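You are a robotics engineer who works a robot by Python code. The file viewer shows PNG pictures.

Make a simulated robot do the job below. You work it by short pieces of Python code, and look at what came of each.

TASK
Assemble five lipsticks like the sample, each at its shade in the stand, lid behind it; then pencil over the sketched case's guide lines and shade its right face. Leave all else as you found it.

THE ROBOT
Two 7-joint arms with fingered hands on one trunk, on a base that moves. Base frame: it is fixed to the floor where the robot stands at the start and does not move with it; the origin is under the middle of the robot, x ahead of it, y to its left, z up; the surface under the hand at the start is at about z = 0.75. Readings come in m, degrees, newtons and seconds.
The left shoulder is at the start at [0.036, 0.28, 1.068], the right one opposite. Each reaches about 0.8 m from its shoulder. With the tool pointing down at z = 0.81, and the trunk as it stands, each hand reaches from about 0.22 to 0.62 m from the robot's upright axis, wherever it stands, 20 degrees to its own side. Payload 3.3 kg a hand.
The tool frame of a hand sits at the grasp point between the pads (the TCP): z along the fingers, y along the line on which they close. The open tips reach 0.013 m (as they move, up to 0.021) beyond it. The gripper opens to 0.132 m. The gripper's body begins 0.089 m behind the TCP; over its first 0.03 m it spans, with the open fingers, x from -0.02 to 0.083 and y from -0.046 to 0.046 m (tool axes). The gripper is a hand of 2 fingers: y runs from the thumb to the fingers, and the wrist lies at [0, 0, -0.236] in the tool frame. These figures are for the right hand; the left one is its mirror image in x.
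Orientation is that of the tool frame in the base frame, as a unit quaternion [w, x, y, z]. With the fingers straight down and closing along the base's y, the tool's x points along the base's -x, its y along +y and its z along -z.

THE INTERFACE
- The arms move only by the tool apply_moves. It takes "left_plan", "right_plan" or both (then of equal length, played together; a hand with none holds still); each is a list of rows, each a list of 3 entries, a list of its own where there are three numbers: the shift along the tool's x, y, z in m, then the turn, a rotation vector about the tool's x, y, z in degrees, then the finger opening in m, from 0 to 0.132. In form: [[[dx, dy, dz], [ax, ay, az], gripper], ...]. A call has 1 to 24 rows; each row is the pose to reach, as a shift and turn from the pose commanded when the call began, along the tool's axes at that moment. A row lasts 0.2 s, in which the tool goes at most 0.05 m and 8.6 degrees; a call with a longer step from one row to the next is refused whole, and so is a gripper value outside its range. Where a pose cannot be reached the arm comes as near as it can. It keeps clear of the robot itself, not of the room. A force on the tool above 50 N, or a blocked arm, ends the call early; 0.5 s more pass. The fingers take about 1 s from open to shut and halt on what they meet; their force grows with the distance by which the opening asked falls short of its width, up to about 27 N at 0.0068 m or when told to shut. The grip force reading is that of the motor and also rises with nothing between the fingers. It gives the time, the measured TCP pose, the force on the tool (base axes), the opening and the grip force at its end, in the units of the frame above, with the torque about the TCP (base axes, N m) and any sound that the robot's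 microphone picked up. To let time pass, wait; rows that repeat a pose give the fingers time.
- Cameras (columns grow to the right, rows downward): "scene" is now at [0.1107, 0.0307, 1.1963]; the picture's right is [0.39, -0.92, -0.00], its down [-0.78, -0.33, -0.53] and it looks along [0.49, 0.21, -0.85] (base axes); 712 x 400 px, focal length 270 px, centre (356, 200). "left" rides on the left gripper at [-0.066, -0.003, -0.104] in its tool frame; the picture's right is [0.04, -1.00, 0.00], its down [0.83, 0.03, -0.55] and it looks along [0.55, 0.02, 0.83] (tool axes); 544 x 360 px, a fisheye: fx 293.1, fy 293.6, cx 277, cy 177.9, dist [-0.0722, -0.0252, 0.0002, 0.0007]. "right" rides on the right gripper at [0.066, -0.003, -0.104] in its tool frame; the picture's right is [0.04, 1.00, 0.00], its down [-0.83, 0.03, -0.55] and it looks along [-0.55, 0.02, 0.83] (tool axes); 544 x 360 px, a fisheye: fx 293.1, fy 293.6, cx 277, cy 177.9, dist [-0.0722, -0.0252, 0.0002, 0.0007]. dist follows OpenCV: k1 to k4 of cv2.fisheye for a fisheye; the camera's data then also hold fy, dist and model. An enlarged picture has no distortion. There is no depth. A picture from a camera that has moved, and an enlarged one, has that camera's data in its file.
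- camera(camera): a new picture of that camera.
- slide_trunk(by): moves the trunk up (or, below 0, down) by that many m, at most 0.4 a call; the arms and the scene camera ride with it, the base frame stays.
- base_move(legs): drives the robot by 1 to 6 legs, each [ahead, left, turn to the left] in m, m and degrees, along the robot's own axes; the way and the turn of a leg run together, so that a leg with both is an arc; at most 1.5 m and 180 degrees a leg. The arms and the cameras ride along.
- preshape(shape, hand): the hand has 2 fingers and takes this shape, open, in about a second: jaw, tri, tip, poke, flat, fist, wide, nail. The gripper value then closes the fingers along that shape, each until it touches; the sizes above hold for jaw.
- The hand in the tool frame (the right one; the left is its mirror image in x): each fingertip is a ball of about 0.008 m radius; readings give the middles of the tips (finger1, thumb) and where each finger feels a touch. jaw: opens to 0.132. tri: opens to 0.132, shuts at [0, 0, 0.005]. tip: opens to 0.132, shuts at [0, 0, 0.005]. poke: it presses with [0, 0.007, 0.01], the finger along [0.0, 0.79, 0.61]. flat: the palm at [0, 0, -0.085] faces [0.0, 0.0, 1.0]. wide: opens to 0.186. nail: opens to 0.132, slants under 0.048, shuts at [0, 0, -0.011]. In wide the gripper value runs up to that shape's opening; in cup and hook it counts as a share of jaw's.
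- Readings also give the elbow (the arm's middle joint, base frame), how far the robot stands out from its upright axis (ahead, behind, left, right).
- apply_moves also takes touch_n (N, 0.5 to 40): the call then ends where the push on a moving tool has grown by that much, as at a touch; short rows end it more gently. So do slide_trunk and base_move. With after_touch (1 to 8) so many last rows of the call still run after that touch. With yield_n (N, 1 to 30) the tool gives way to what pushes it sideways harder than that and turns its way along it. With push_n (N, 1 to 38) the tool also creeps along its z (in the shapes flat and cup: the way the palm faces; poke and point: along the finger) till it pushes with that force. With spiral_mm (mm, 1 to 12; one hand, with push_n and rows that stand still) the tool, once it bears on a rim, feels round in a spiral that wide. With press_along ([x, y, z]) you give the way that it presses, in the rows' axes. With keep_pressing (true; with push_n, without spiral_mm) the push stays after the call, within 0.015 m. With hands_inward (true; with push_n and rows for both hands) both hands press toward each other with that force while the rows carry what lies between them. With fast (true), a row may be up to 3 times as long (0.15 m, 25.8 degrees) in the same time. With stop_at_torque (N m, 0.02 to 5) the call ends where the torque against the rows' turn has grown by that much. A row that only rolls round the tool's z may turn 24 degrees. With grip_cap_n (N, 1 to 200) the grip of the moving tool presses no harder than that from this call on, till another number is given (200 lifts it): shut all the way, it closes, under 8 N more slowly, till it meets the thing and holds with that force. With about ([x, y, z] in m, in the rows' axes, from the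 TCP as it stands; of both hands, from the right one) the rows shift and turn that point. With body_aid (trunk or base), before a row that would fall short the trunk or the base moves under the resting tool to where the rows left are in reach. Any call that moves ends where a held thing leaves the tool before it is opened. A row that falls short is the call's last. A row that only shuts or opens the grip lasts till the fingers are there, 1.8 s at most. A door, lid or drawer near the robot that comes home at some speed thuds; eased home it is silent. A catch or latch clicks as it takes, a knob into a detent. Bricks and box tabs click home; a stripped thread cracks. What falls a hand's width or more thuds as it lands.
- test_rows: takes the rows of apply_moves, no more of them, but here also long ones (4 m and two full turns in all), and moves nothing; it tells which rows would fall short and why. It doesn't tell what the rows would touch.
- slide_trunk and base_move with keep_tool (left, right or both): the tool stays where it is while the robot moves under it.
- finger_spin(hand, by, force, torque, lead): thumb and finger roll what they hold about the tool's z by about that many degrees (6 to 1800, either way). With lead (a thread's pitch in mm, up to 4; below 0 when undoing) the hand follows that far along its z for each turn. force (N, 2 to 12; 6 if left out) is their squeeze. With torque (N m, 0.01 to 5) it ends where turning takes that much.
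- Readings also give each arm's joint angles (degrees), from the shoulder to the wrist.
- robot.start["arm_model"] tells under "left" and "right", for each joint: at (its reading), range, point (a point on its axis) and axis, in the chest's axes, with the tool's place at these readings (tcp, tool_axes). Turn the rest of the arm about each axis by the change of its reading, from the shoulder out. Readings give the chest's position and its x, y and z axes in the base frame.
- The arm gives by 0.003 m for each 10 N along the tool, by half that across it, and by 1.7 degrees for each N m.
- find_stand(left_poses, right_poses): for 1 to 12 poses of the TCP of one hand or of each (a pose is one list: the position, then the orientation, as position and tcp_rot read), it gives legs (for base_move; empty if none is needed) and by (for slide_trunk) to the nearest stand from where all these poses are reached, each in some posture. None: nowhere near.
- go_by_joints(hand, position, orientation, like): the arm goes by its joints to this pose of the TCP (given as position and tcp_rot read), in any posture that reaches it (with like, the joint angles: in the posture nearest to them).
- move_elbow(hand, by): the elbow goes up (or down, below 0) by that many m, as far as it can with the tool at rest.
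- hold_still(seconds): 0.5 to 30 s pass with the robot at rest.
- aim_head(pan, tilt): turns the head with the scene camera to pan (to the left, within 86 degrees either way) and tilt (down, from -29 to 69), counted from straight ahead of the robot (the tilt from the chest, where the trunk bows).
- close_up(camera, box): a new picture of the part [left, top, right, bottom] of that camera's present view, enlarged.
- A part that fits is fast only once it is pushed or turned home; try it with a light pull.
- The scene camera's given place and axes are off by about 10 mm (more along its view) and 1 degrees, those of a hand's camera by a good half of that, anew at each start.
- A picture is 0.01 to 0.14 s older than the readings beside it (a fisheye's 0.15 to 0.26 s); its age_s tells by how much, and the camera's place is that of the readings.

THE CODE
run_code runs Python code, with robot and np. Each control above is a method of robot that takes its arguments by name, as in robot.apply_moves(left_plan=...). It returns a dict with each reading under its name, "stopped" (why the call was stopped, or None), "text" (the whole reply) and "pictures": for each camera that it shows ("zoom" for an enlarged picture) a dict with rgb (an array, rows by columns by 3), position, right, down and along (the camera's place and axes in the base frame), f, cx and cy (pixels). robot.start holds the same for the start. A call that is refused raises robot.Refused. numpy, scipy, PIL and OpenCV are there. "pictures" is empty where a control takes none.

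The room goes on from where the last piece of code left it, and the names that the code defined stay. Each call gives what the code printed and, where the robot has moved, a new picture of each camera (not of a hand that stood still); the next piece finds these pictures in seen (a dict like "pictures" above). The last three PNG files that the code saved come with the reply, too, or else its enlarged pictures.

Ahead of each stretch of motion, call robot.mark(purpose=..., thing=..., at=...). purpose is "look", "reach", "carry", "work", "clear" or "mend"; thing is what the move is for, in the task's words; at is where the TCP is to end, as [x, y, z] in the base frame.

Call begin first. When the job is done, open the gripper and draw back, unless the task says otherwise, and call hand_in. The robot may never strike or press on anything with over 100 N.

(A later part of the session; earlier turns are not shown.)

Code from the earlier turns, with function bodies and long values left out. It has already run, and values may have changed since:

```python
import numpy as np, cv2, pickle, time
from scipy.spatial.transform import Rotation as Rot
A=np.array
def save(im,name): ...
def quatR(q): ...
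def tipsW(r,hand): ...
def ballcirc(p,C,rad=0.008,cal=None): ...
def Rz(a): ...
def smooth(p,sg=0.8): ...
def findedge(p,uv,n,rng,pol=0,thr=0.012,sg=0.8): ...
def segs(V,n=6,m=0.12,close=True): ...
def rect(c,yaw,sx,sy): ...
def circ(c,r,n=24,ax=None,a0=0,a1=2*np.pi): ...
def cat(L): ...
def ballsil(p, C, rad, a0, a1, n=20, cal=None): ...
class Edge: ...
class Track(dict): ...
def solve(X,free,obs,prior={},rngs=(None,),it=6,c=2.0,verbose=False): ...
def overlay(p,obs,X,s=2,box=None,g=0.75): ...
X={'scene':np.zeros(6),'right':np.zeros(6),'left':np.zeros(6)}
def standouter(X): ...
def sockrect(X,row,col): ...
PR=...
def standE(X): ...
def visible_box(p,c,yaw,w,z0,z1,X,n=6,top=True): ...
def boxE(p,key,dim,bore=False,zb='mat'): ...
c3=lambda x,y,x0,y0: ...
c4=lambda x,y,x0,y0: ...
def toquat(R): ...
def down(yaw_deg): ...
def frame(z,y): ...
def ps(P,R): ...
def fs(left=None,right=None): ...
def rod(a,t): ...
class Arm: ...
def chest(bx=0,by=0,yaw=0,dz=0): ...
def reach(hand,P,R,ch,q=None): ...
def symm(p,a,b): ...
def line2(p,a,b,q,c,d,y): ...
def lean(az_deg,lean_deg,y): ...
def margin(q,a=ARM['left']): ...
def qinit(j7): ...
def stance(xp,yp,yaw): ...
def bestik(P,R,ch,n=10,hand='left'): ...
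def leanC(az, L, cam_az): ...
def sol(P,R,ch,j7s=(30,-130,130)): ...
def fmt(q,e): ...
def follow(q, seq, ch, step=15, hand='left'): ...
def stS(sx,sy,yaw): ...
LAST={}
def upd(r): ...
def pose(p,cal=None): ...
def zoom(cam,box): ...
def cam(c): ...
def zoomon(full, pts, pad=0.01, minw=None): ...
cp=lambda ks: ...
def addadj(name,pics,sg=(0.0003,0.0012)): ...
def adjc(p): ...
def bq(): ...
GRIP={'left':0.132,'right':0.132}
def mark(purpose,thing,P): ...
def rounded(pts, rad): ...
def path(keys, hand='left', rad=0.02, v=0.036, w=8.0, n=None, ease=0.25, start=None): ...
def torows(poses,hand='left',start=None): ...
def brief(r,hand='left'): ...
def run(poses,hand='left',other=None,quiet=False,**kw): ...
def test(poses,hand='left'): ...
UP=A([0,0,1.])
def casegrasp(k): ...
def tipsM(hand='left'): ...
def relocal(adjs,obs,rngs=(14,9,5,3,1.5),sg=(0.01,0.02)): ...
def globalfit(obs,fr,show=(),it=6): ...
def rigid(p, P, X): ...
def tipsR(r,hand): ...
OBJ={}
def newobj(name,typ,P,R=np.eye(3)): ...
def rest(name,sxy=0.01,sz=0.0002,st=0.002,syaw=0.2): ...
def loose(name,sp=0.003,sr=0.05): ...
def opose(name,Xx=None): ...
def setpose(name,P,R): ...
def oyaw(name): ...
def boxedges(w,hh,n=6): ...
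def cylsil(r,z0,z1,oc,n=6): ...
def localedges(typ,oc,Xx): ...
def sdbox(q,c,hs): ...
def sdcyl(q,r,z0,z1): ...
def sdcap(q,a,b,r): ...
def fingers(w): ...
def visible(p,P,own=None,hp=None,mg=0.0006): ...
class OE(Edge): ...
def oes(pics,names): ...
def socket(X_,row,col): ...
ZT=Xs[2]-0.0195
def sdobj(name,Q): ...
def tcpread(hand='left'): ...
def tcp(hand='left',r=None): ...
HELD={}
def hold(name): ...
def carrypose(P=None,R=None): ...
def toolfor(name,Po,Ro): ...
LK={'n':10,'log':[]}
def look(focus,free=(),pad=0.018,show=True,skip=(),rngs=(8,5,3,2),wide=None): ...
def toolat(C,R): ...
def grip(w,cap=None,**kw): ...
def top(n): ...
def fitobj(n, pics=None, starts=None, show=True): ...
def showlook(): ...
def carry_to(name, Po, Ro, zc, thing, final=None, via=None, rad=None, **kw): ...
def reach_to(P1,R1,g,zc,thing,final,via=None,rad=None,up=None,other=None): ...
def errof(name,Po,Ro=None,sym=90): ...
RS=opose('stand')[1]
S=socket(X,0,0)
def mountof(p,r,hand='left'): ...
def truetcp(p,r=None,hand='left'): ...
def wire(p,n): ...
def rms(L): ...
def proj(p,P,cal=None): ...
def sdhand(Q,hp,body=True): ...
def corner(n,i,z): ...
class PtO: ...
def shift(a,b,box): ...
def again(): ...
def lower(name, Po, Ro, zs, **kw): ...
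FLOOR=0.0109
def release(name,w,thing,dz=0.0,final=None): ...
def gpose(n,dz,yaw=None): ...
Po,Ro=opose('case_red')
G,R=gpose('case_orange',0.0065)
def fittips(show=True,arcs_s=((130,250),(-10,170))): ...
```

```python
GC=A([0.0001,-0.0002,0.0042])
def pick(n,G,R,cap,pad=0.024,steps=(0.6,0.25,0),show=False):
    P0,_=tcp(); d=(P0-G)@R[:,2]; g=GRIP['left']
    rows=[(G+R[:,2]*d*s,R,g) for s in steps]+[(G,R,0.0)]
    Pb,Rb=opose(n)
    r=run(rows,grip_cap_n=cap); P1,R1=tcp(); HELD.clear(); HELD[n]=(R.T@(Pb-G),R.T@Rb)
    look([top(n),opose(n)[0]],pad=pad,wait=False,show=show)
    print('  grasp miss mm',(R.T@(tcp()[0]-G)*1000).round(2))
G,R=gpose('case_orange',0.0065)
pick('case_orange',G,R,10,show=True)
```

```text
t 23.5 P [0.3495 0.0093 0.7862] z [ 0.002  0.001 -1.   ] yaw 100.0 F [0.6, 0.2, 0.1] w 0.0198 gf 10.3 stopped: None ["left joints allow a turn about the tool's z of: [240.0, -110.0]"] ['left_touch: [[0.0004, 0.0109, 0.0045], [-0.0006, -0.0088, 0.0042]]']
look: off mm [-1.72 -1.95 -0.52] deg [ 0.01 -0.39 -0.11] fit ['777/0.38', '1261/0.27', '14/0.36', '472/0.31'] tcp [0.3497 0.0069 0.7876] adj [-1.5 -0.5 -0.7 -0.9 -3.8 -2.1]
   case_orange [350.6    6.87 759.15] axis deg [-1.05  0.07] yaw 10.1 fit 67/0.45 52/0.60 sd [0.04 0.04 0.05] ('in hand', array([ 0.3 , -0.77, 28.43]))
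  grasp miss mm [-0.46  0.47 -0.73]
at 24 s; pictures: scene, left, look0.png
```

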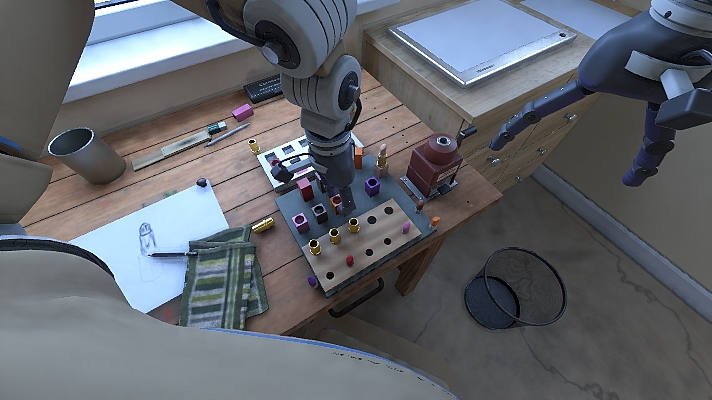

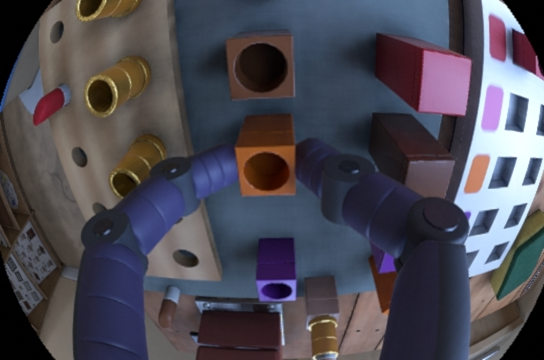

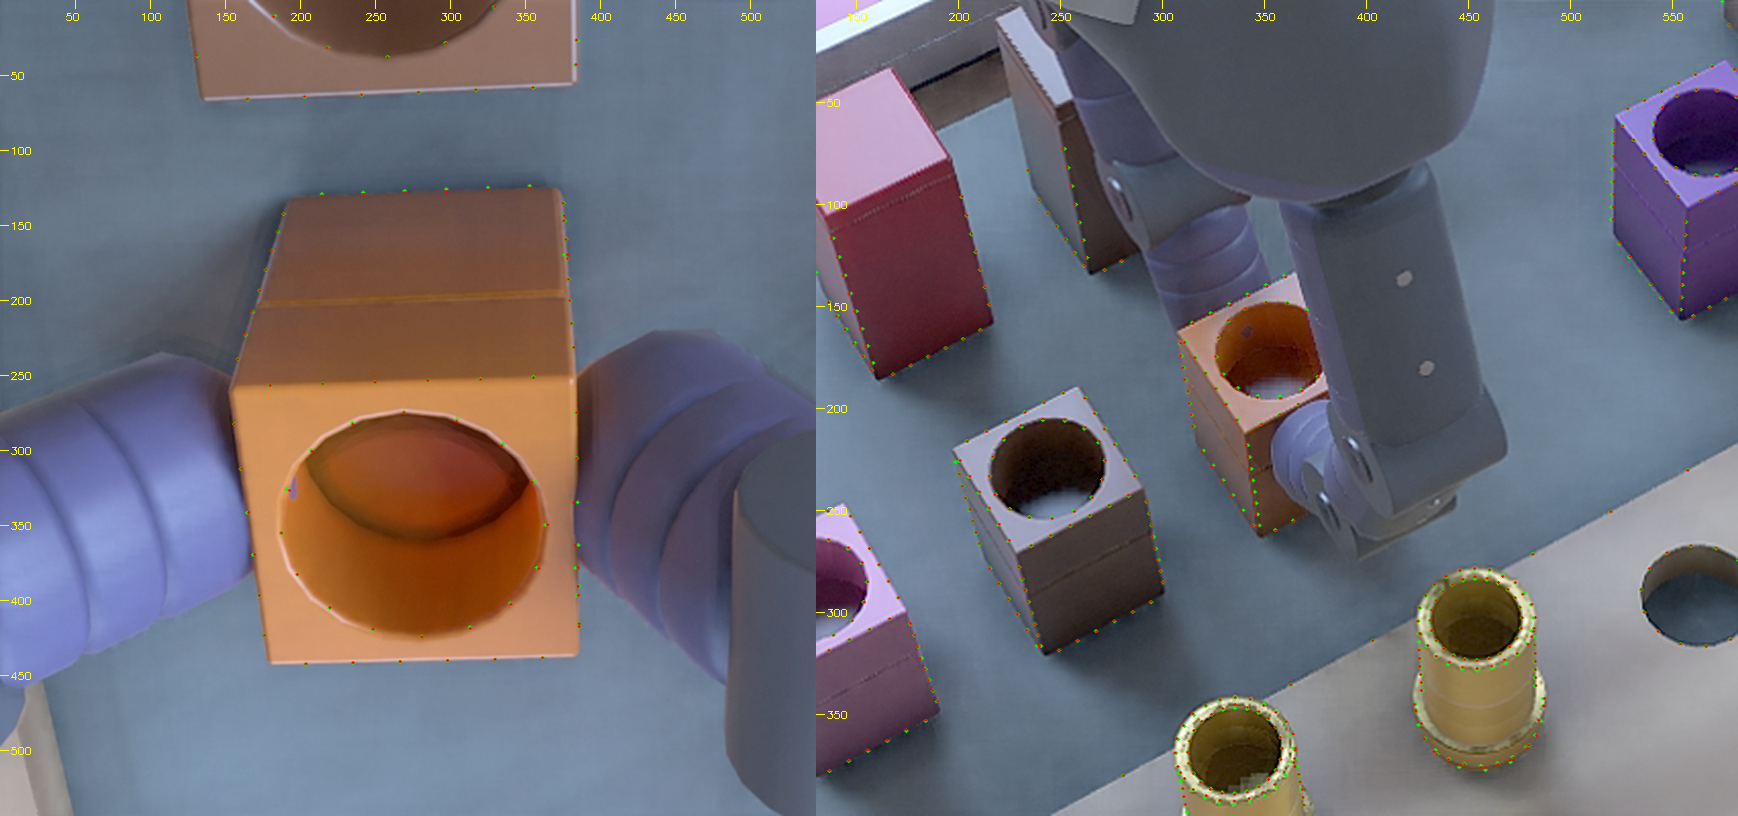

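```python
EST={'P':tcp()[0],'R':tcp()[1]}
def tcp(hand='left',r=None):
    return (EST['P'].copy(),EST['R'].copy()) if hand=='left' else tcpread(hand)
def run(poses,hand='left',other=None,quiet=False,**kw):
    st0=tcp(hand); r=None; P00=st0[0]
    for i in range(0,len(poses),24):
        ch=poses[i:i+24]; a={hand+'_plan':torows(ch,hand,st0)}
        if other is not None and i==0: a[('right' if hand=='left' else 'left')+'_plan']=other
        r=upd(robot.apply_moves(**a,**kw)); GRIP[hand]=ch[-1][2]; st0=ch[-1][:2]
        if r['stopped']: break
    if hand=='left':
        Pr,Rr=tcpread(); Pm=Pr+A([-0.0017,-0.0007,-0.001])
        if r['stopped'] or 'push_n' in kw or np.linalg.norm(Pm-st0[0])>0.005:
            if not r['stopped'] and 'push_n' not in kw: print('!! reading far from aim',Pm-st0[0])
            EST['P'],EST['R']=Pm,(st0[1] if np.degrees(Rot.from_matrix(Rr@st0[1].T).magnitude())<1.2 else Rr)
        else: EST['P'],EST['R']=A(st0[0]).copy(),st0[1].copy()
    if not quiet: brief(r,hand)
    return r
def brief(r,hand='left'):
    P,R=tcp(hand); extra=[l for l in r['text'].split('\n') if not any(l.startswith(k) for k in('time','left_','right_','trunk','robot x','stands','chest','head','left joints allow','stopped in'))]
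    print('t',r.get('time'),'P',P,'F',r[hand+'_contact_force'],'mean',r.get(hand+'_mean force'),'w',r[hand+'_gripper_width'],'gf',r[hand+'_gripper_force'],'touch',len(r.get(hand+'_touch',[])),'| stopped:',r['stopped'],extra)
src=open('lib8.py').read()
src=src.replace("P,R=truetcp(FL); Pr,Rr=tcpread();","P,R=truetcp(FL); miss=P-EST['P']; mr=np.degrees(Rot.from_matrix(R@EST['R'].T).as_rotvec()); EST['P'],EST['R']=P,R; Pr,Rr=tcpread();")
src=src.replace("print('look: off mm',(OFF['t']*1000).round(2),'deg',np.degrees(Rot.from_matrix(OFF['R']).as_rotvec()).round(2),","print('look: miss mm',(miss*1000).round(2),'deg',mr.round(2),")
src=src.replace("X[al]=X[LK['al']]*0.6","X[al]=X[LK['al']]*0.9")
open('lib8.py','w').write(src); exec(src)
def oes(pics,names):
    L=[OE(p,n) for p in pics for n in names]
    for o in L:
        if o.p['cam']=='left' and o.p['f']>700: o.sig*=2.0
    return [o for o in L if o.vis.sum()>=4]
S=socket(X,0,2)
r=carry_to('case_orange',S+UP*0.004,RS,0.843,'orange case',final=S-UP*FLOOR)
look([top('case_orange'),S],pad=0.022); errof('case_orange',S,RS)
```

```text
t 26.1 P [0.4922 0.0127 0.8017] F [0.0, 1.0, -0.1] mean None w 0.0198 gf 10.0 touch 2 | stopped: None []
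look: miss mm [-0.33 -0.2  -0.94] deg [ 0.11  0.09 -0.28] fit ['388/0.26', '1560/0.23', '18/0.59', '417/0.31'] tcp [0.4919 0.0125 0.8007] adj [-1.5 -0.1  0.3 -1.9 -0.6 -2.4]
   case_orange [492.2   11.95 771.53] axis deg [ 0.15 -0.02] yaw 9.3 fit 67/0.78 48/0.31 sd [0.06 0.05 0.06] ('in hand', array([ 0.85, -0.67, 29.2 ]))
  to go (stand axes) mm [ 0.51  0.62 -2.29] tilt [ 0.15 -0.02] turn [-0.02 -0.15  0.52]
at 27 s; pictures: scene, left, look1.png
```

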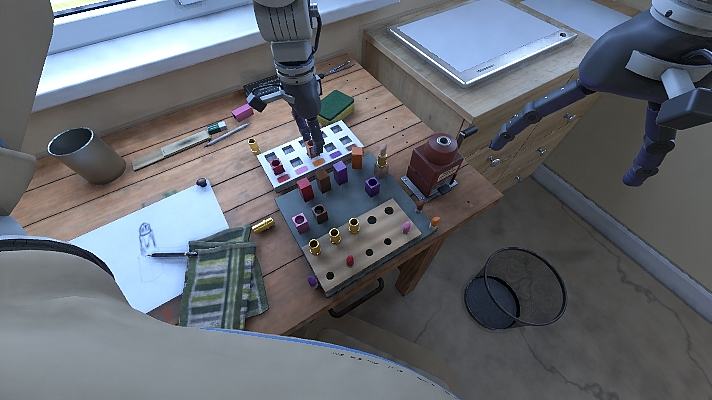

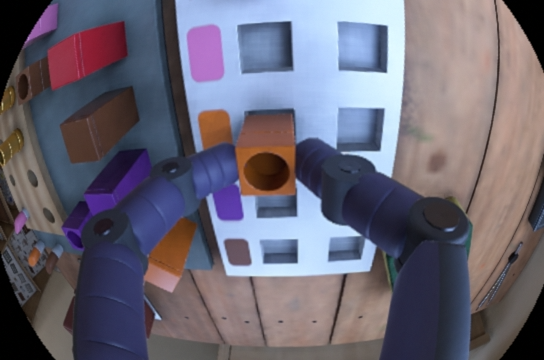

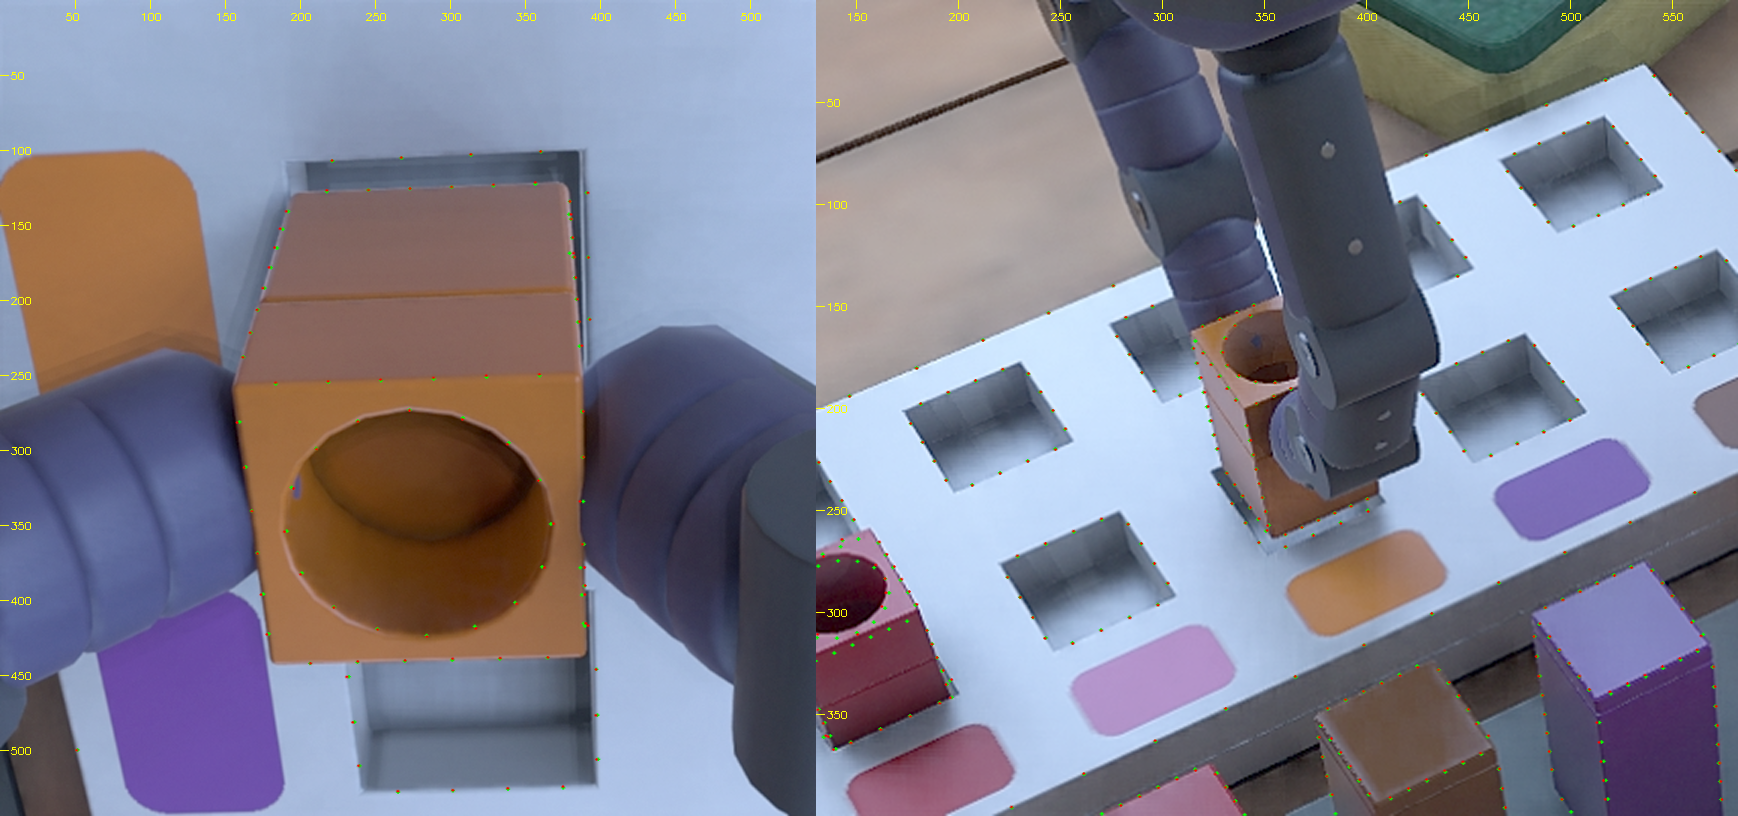

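```python
def refit(names,pad=0.02,sz=0.002,st=0.01,rngs=(5,3,2,1.5),left=True,show=True):
    pts=np.vstack([[opose(n)[0],top(n)] for n in names]); pics=[zoomon(LK['FS'],pts,pad)]
    if left:
        uv=proj(LK['FL'],pts)
        if (uv>[20,10]).all() and (uv<[524,350]).all(): pics.append(zoomon(LK['FL'],pts,pad))
    for p in pics: p['hp']=LK['tl']['hp']
    for n in names: rest(n,sxy=0.002,sz=sz,st=st,syaw=0.05)
    of=oes(pics,names); sd=solve(X,['o_'+n for n in names],of,PR,rngs=rngs[:2],it=3); of=oes(pics,names); sd=solve(X,['o_'+n for n in names],of,PR,rngs=rngs[2:],it=3)
    for n in names:
        P,R=opose(n); r=np.concatenate([o.res(X)*o.sig for o in of if o.obj==n]+[np.zeros(1)])
        print('  ',n,(P*1000).round(2),'axis',np.degrees(R[:2,2]).round(2),'yaw %.1f'%oyaw(n),'n',len(r)-1,'med %.2f'%np.median(np.abs(r)),'sd',(sd['o_'+n][:3]*1000).round(2))
    if show: save(overlay(pics[0],of,X,s=2,g=0.6),'refit.png')
    return pics,of
refit(['case_red']); print(socket(X,0,0)*1000)
```

```text
case_red [475.49  91.63 762.37] axis [ 0.27 -0.19] yaw 9.9 n 61 med 0.36 sd [0.98 0.12 0.97]
[478.9145  91.4525 769.2468]
at 27 s; pictures: refit.png
```

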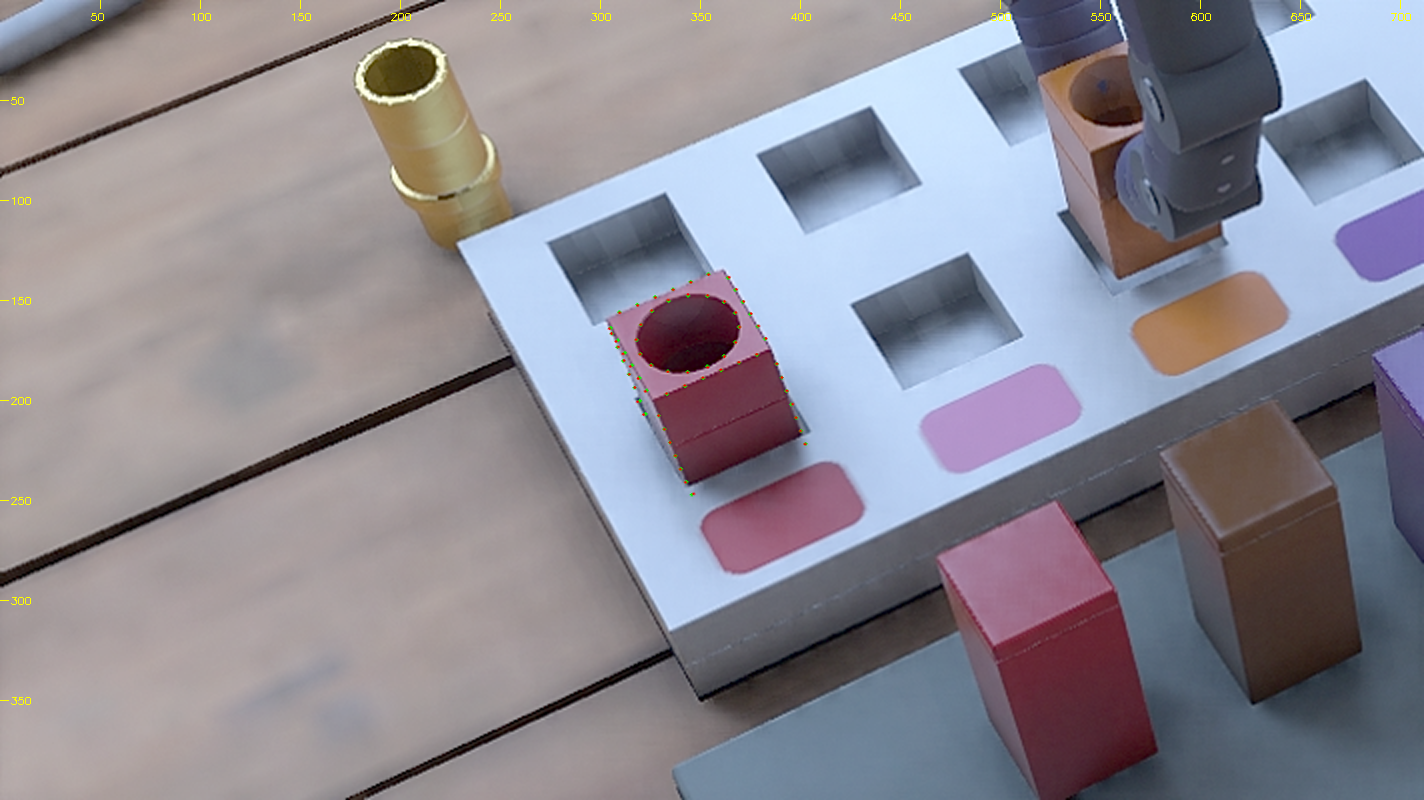

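```python
FLOOR=0.0095
setpose('case_red',[0.4781,0.0916,0.7597],Rz(np.radians(9.9))); rest('case_red')
def seat(n,S,thing,w=0.028):
    z0=(opose(n)[0][2]-S[2])*1000
    zs=[z for z in ([z0-(z0-0.7)*0.5,0.7] if z0>1.5 else [max(z0-0.5,0.3)])]+[-1.5,-4.5,-7.2,-8.8,-9.6]
    r=lower(n,S,RS,A(zs)*1e-3,touch_n=4)
    if r['stopped'] and opose(n)[0][2]-S[2]>-0.006: print('NOT IN'); return False
    release(n,w,thing,final=(S-UP*FLOOR,RS)); return True
def hover(n,thing,dz,w,zc,yaw=None,hv=0.007,free=(),pad=0.028,via=None):
    G,R=gpose(n,dz,yaw); reach_to(G+UP*hv,R,w,zc,thing,G,via=via)
    look([top(n),opose(n)[0]],free=[n]+list(free),pad=pad)
    G,R=gpose(n,dz,yaw); print('  to go',(tcp()[1].T@(G-tcp()[0])*1000).round(2)); return G,R
if seat('case_orange',S,'orange case'):
    G,R=hover('case_purple','purple case',0.0065,0.028,0.838)
```

```text
t 28.2 P [0.4922 0.0132 0.7889] F [0.5, 1.0, 1.7] mean None w 0.0199 gf 9.7 touch 2 | stopped: None []
  foot z over rim -9.60 mm
t 29.3 P [0.4922 0.0132 0.7889] F [0.0, 0.1, -0.8] mean [0.17, 0.02, 0.53] w 0.0278 gf 0.1 touch 0 | stopped: None []
t 31.6 P [ 0.3634 -0.0685  0.7937] F [0.6, -0.6, 0.4] mean None w 0.0264 gf 0.0 touch 0 | stopped: None []
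look: miss mm [ 0.07  0.34 -0.04] deg [-0.17 -0.14  0.19] fit ['430/0.43', '1320/0.22', '16/0.74', '295/0.36'] tcp [ 0.3634 -0.0682  0.7936] adj [-1.  -1.9 -1.3  1.1 -3.  -2.4]
   case_purple [363.47 -68.54 757.34] axis deg [-0.05  0.04] yaw 9.6 fit 65/0.61 68/0.17 sd [0.05 0.05 0.07] 
  to go [0.23 0.27 6.89]
at 32 s; pictures: scene, left, look2.png
```

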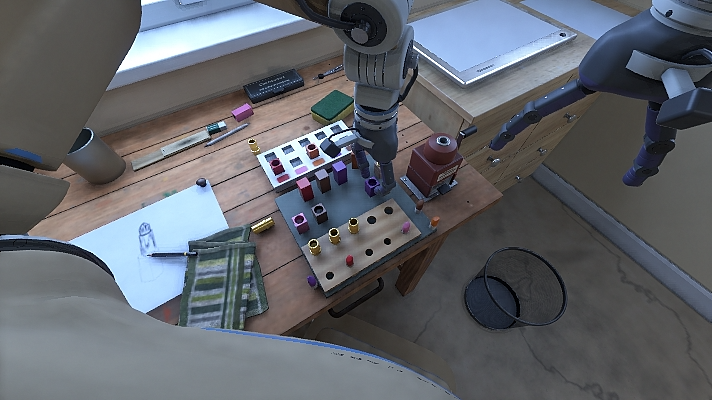

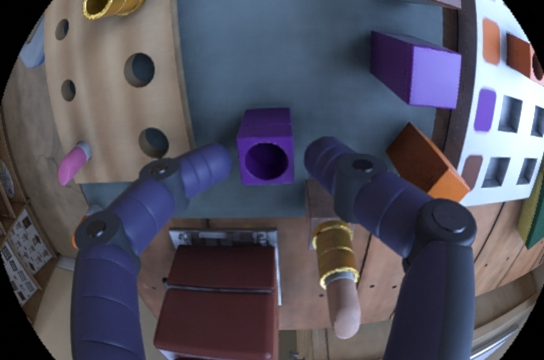

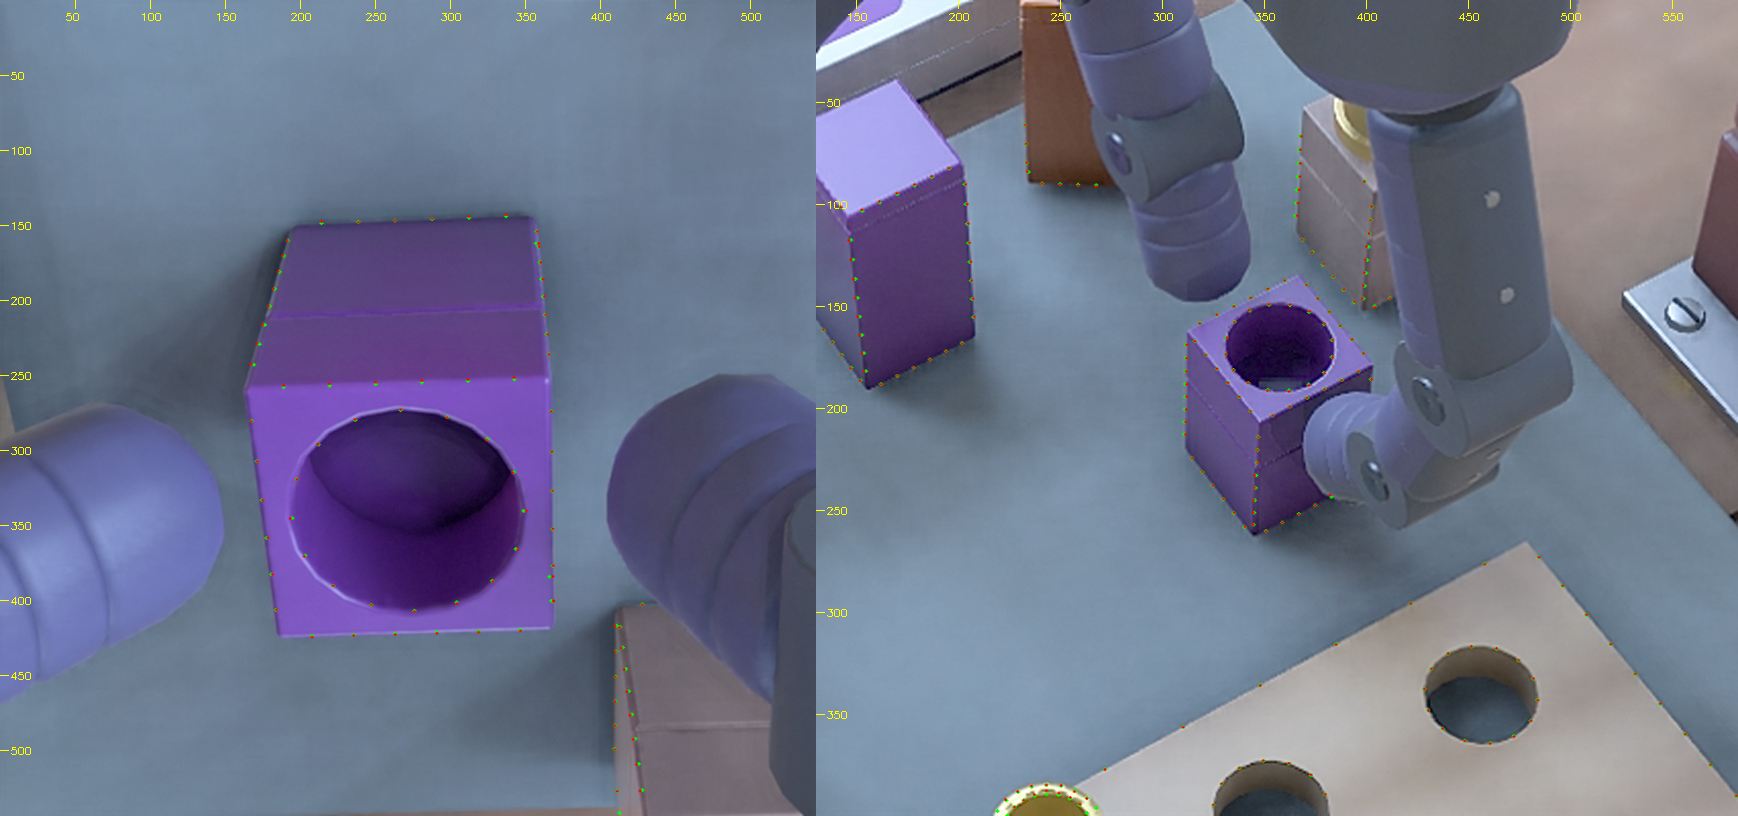

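```python
def okfit(n,minn=35,mx=1.2):
    L=[o for o in LK['obs'] if o.obj==n and o.p is LK['tl']]; r=np.concatenate([o.res(X)*o.sig for o in L]+[np.zeros(0)])
    return len(r)>=minn and np.median(np.abs(r))<mx
def held_ok(lo,hi): return lo<LAST['left_gripper_width']<hi and len(LAST.get('left_touch',[]))>=2
def box_to(n,S,thing,zc,via=None):
    assert held_ok(0.016,0.023) and okfit(n),'grasp doubtful'
    carry_to(n,S+UP*0.004,RS,zc,thing,final=S-UP*FLOOR,via=via)
    look([top(n),S],pad=0.022); errof(n,S,RS)
    return okfit(n) and np.linalg.norm((opose(n)[0]-S)[:2])<0.0025 and np.degrees(np.linalg.norm(opose(n)[1][:2,2]))<2.5
pick('case_purple',G,R,10)
S=socket(X,0,3); print(box_to('case_purple',S,'purple case',0.843))
```

```text
t 33.8 P [ 0.3632 -0.0685  0.7867] F [-0.1, -0.2, 0.7] mean None w 0.0162 gf 10.2 touch 2 | stopped: None []
look: miss mm [ 0.46 -0.7   0.62] deg [-0.12 -0.15 -0.04] fit ['420/0.45', '1310/0.22', '12/1.25', '279/0.36'] tcp [ 0.3637 -0.0691  0.7874] adj [-1.1  0.1 -2.  -0.5 -4.2 -2.9]
   case_purple [363.71 -68.44 758.16] axis deg [0.8  0.07] yaw 9.4 fit 63/1.15 64/0.28 sd [0.06 0.06 0.07] ('in hand', array([-0.77, -0.07, 29.19]))
  grasp miss mm [ 0.76 -0.34 -0.62]
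t 36.3 P [ 0.499  -0.0275  0.8024] F [0.2, 0.0, -0.2] mean None w 0.0162 gf 10.5 touch 2 | stopped: None []
look: miss mm [-0.58  0.85 -0.52] deg [-0.01  0.36  0.03] fit ['300/0.23', '1514/0.24', '16/0.37', '451/0.33'] tcp [ 0.4984 -0.0267  0.8019] adj [-0.9 -0.4 -0.5 -1.7 -0.8 -2.6]
   case_purple [498.88 -26.07 772.68] axis deg [-0.31  0.22] yaw 10.0 fit 62/0.79 55/0.25 sd [0.07 0.05 0.07] ('in hand', array([-0.58, -0.25, 29.24]))
  to go (stand axes) mm [ 0.43 -0.78 -3.43] tilt [-0.31  0.22] turn [ 0.22  0.31 -0.19]
True
at 37 s; pictures: scene, left, look1.png
```

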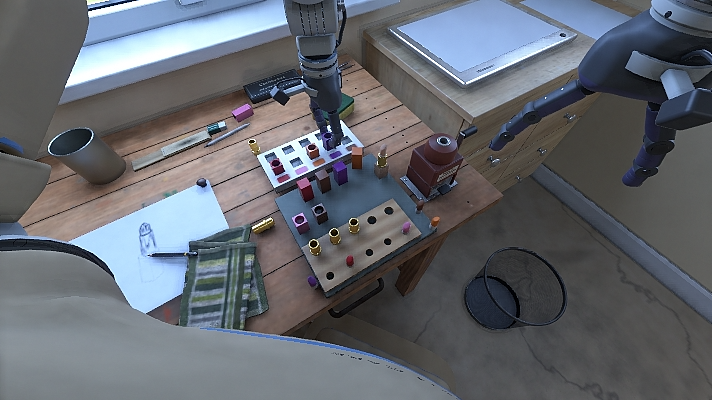

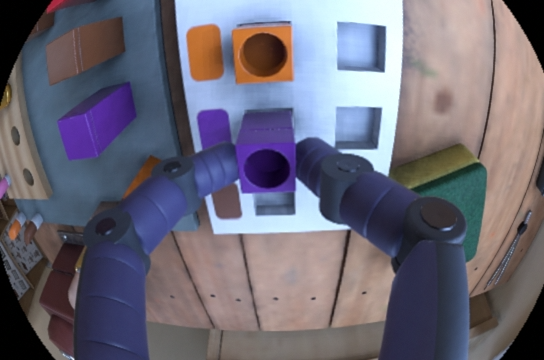

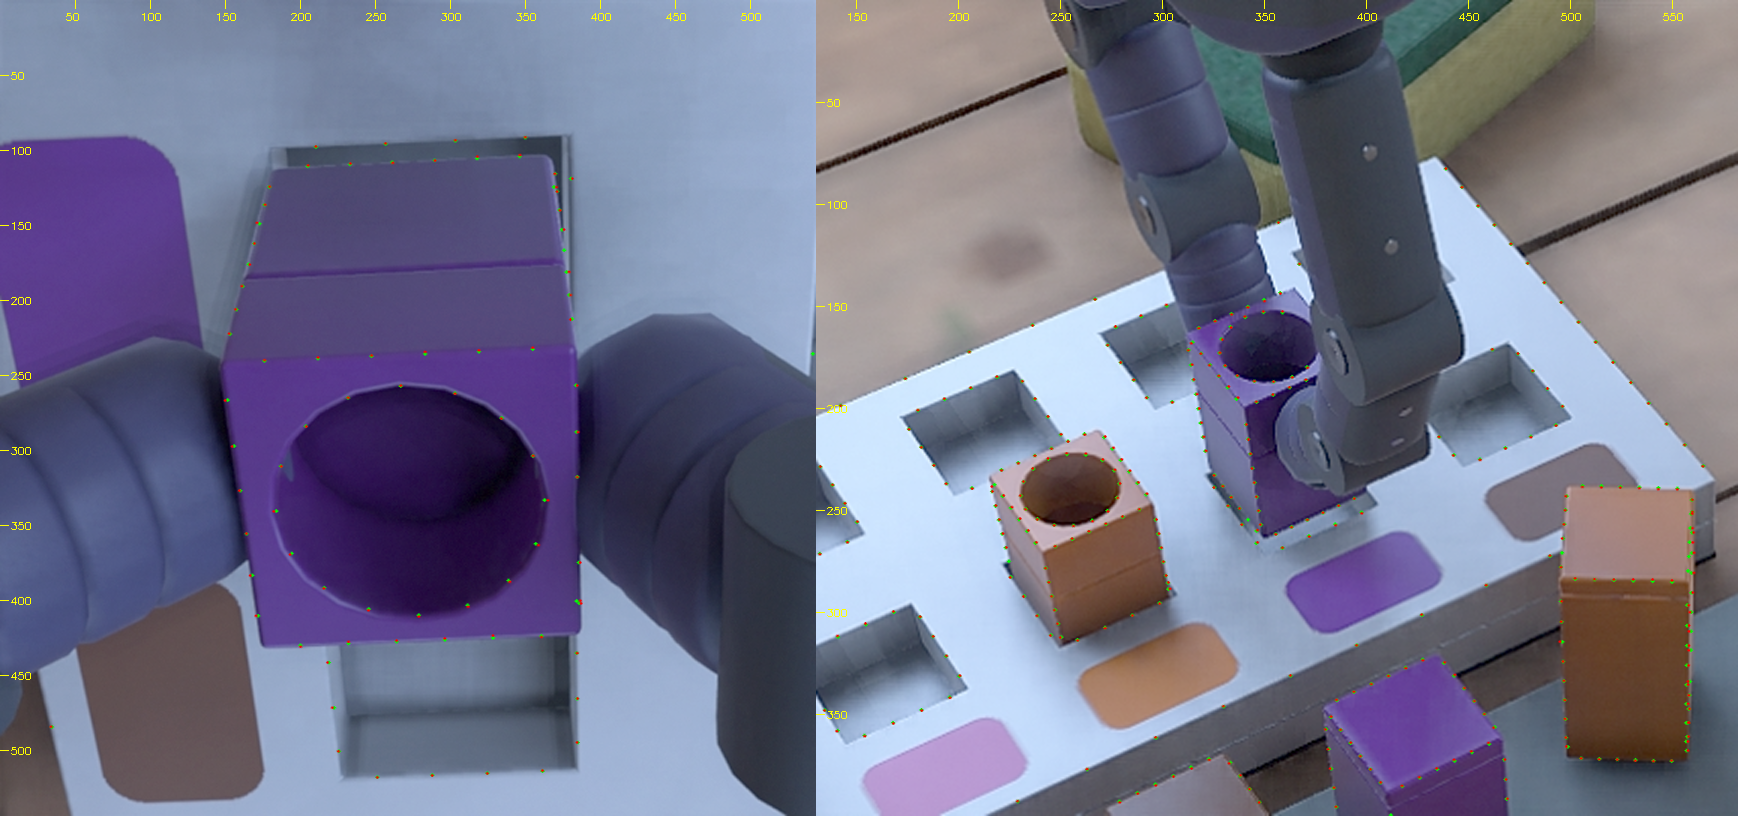

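```python
def held_ok(lo,hi): return lo-0.003<LAST['left_gripper_width']<hi+0.002 and len(LAST.get('left_touch',[]))>=2
def clearance(P,R,w,skip=()):
    # least gap between the fingers and the modelled things
    out={}
    for F in fingers(w):
        for a,b,r0 in zip(F[:-1],F[1:],(0.0088,0.0098,0.011)):
            Q=P+(a+(b-a)*np.linspace(0,1,12)[:,None])@R.T
            for n in OBJ:
                if n not in skip: out[n]=min(out.get(n,1),(sdobj(n,Q)-r0).min())
            out['table']=min(out.get('table',1),Q[:,2].min()-r0-ZT)
    return [(n,round(float(v)*1000,1)) for n,v in sorted(out.items(),key=lambda t:t[1])[:3]]
assert seat('case_purple',S,'purple case')
print(clearance(*gpose('case_brown',0.0065),0.028,['case_brown']))
G,R=hover('case_brown','brown case',0.0065,0.028,0.836)
assert okfit('case_brown')
pick('case_brown',G,R,10)
S=socket(X,0,4); print(box_to('case_brown',S,'brown case',0.843))
print(clearance(*toolfor('case_brown',S-UP*FLOOR,RS),0.027,['case_brown']))
```

```text
t 38.5 P [ 0.4991 -0.0275  0.7889] F [0.8, -0.2, 1.6] mean None w 0.0162 gf 10.6 touch 2 | stopped: None []
  foot z over rim -9.60 mm
t 39.4 P [ 0.4991 -0.0275  0.7889] F [0.0, -0.7, -0.3] mean [0.0, 0.16, 1.11] w 0.0266 gf 0.0 touch 0 | stopped: None []
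[('slv1', 1.5), ('lid_red', 1.6), ('rack', 14.2)]
t 41.6 P [0.3438 0.0438 0.7937] F [0.6, 0.7, -0.7] mean None w 0.0269 gf 0.1 touch 0 | stopped: None []
look: miss mm [ 1.07 -0.91 -1.14] deg [ 0.27 -0.1  -0.11] fit ['795/0.39', '1162/0.28', '18/0.50', '389/0.41'] tcp [0.3449 0.0429 0.7925] adj [-1.3 -1.  -1.3  1.  -1.  -1.1]
   case_brown [343.89  43.84 757.48] axis deg [ 0.   -0.02] yaw 10.1 fit 67/0.60 45/0.23 sd [0.05 0.04 0.07] 
  to go [-1.17  1.05  5.66]
t 43.8 P [0.3437 0.0439 0.7869] F [0.0, -0.1, -0.4] mean None w 0.0177 gf 10.9 touch 2 | stopped: None []
look: miss mm [-0.16  0.83  0.44] deg [-0.19  0.16 -0.02] fit ['727/0.37', '1176/0.27', '14/0.37', '379/0.40'] tcp [0.3435 0.0447 0.7873] adj [-2.  -1.1 -0.8 -0.4 -2.7 -0.1]
   case_brown [344.24  43.94 758.49] axis deg [0.47 0.08] yaw 10.1 fit 64/0.54 40/0.26 sd [0.07 0.05 0.07] ('in hand', array([ 0.81, -0.68, 28.82]))
  grasp miss mm [-0.84  0.02 -0.44]
t 46.6 P [ 0.5053 -0.0654  0.8021] F [1.3, -0.6, 0.4] mean None w 0.0177 gf 10.2 touch 2 | stopped: None []
look: miss mm [ 0.57 -1.6   0.89] deg [ 0.18 -0.19  0.15] fit ['326/0.45', '1507/0.28', '5/0.77', '371/0.38'] tcp [ 0.5059 -0.067   0.8029] adj [-2.8 -1.2 -1.  -1.1 -2.9 -2.9]
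   case_brown [507.03 -67.8  774.1 ] axis deg [-0.42  0.07] yaw 9.9 fit 64/0.91 54/0.33 sd [0.07 0.05 0.07] ('in hand', array([ 0.95, -0.74, 28.85]))
  to go (stand axes) mm [-0.46  1.74 -4.86] tilt [-0.42  0.07] turn [ 0.07  0.42 -0.01]
True
[('stand', 6.0), ('lid_orange', 8.6), ('case_purple', 21.9)]
at 47 s; pictures: scene, left, look2.png, look1.png
```

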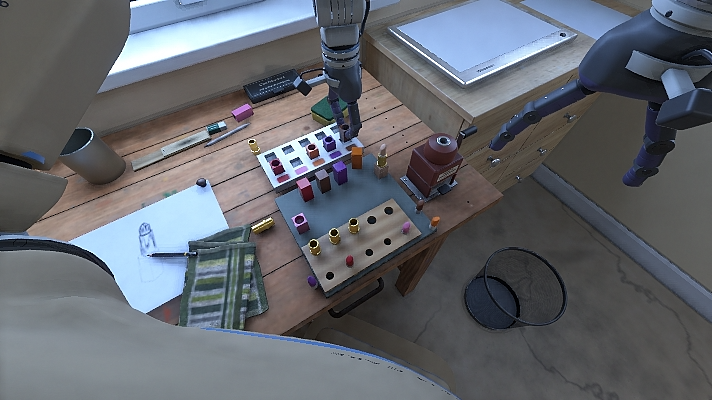

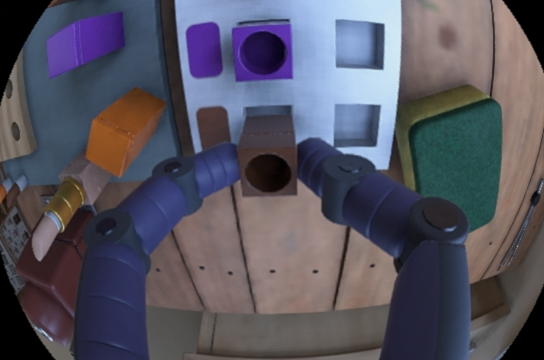

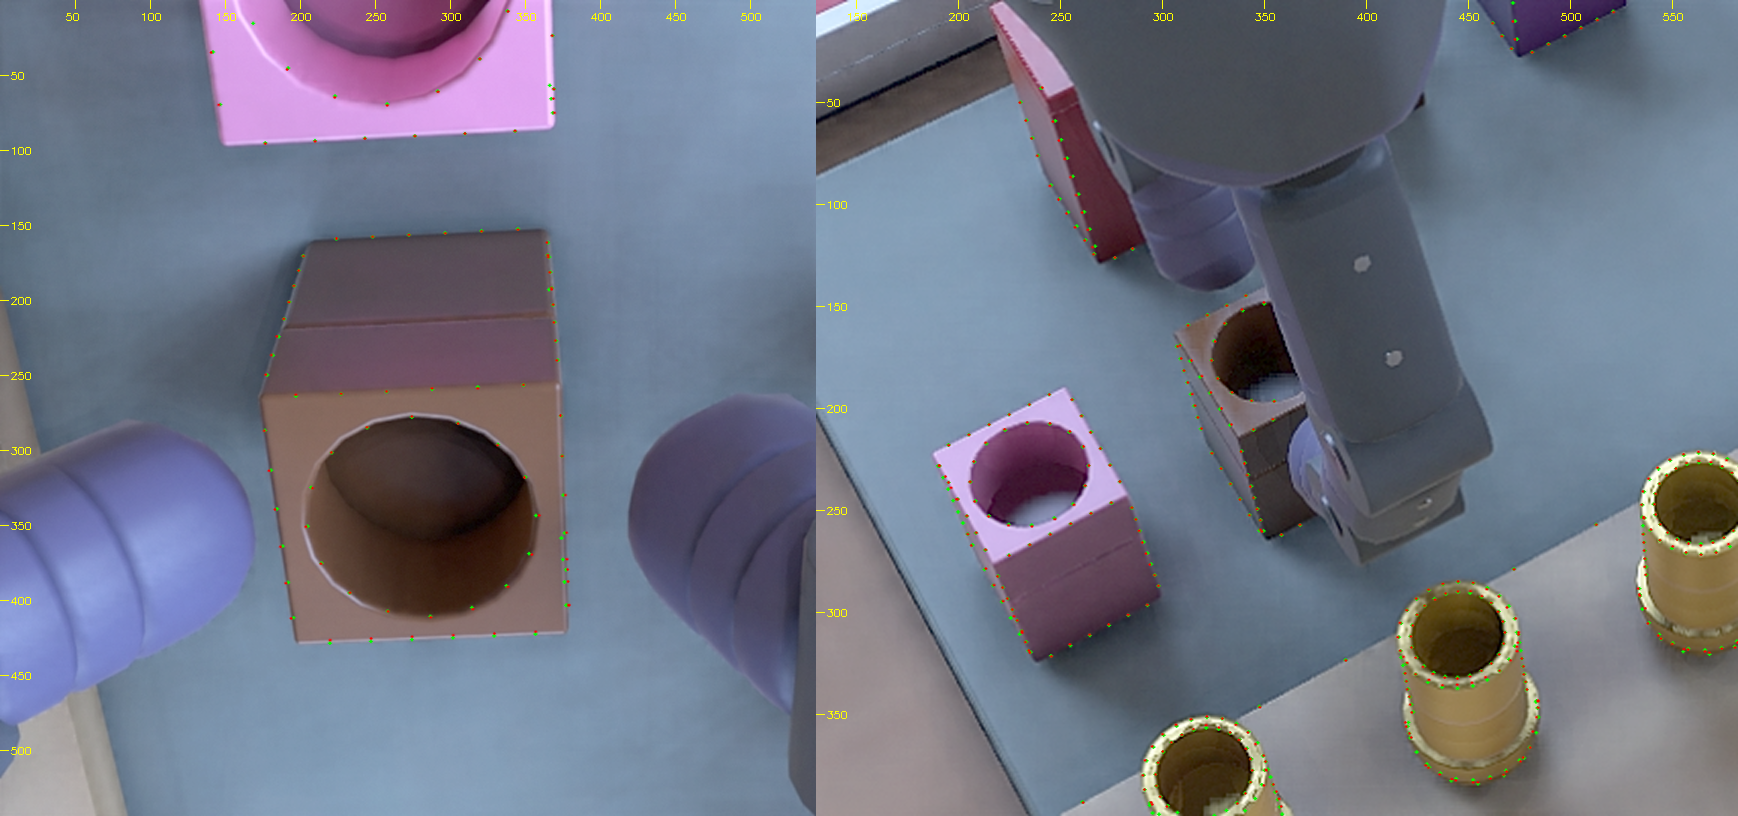

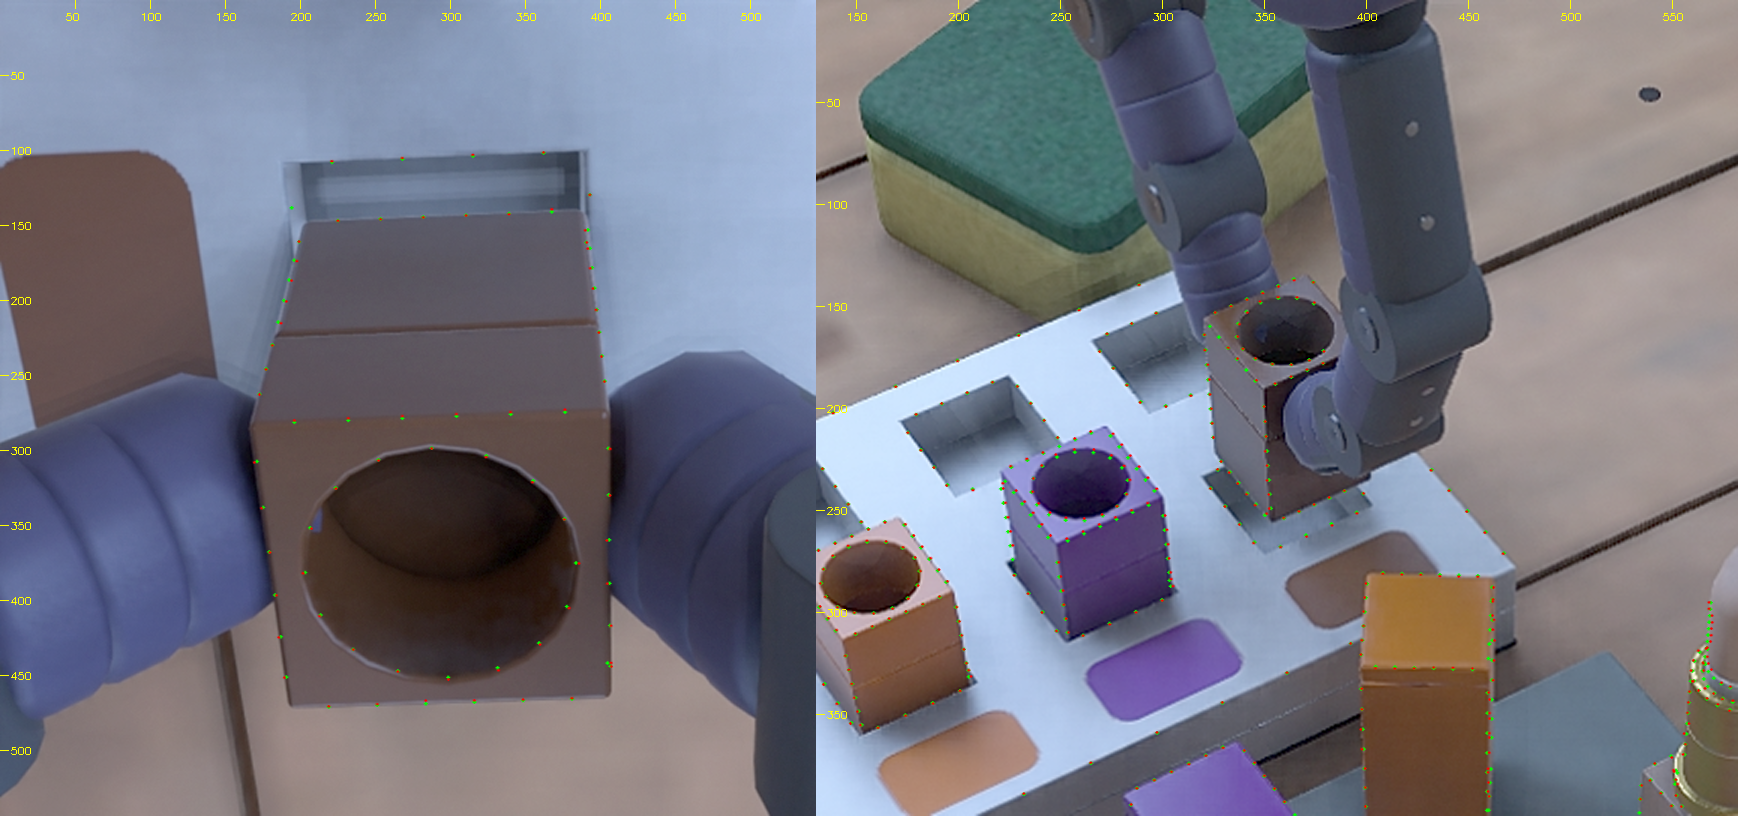

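```python
assert seat('case_brown',S,'brown case',w=0.027)
G,R=hover('case_pink','pink case',0.0065,0.027,0.836)
assert okfit('case_pink')
pick('case_pink',G,R,10)
S=socket(X,0,1); print(box_to('case_pink',S,'pink case',0.843))
```

```text
t 48.6 P [ 0.5046 -0.0628  0.7977] F [0.0, -0.1, 0.2] mean None w 0.0183 gf 9.7 touch 2 | stopped: stopped in row 5 (left hand): the force on the tool changed by as much as was asked; the commanded pose now lies on the row's line, as far along as the tool got []
  foot z over rim -0.40 mm
NOT IN
Traceback (most recent call last):
  File "code58", line 2, in <module>
    assert seat('case_brown',S,'brown case',w=0.027)
           ~~~~^^^^^^^^^^^^^^^^^^^^^^^^^^^^^^^^^^^^^
AssertionError
at 49 s; pictures: scene, left
```

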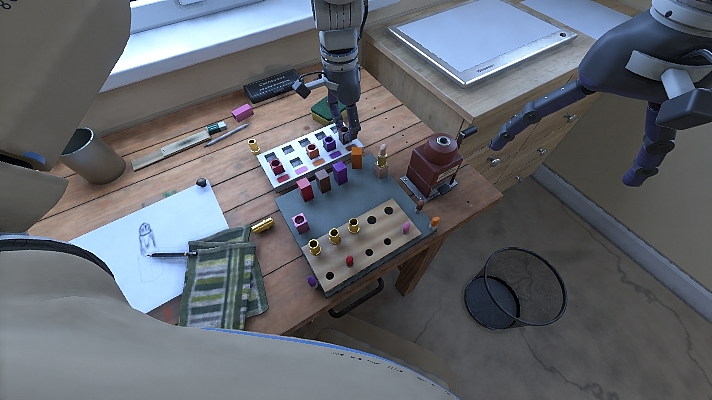

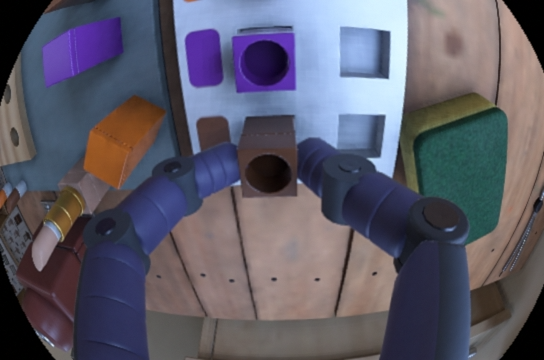

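```python
look([top('case_brown'),S],pad=0.022); errof('case_brown',S,RS); print(LAST['left_mean force'],LAST['left_joint angles'],LK['log'][-2][3])
```

```text
look: miss mm [ 0.15 -1.4   0.36] deg [-0.    0.06 -0.02] fit ['317/0.46', '1507/0.28', '6/1.39', '392/0.38'] tcp [ 0.5047 -0.0642  0.7981] adj [-1.1 -0.4 -0.7 -2.1 -3.5 -2.4]
   case_brown [506.06 -65.06 769.13] axis deg [-1.23  0.06] yaw 9.9 fit 65/1.03 56/0.39 sd [0.06 0.05 0.07] ('in hand', array([ 1.19, -1.14, 28.93]))
  to go (stand axes) mm [ 0.03 -1.12  0.11] tilt [-1.23  0.06] turn [ 0.07  1.23 -0.03]
[-0.53, -0.52, 1.33] [115.5, 13.7, -126.8, 70.5, -66.7, 29.8, 20.2] [116.1, 13.2, -126.9, 70.1, -66.9, 30.1, 20.3]
at 49 s; pictures: scene, look2.png
```

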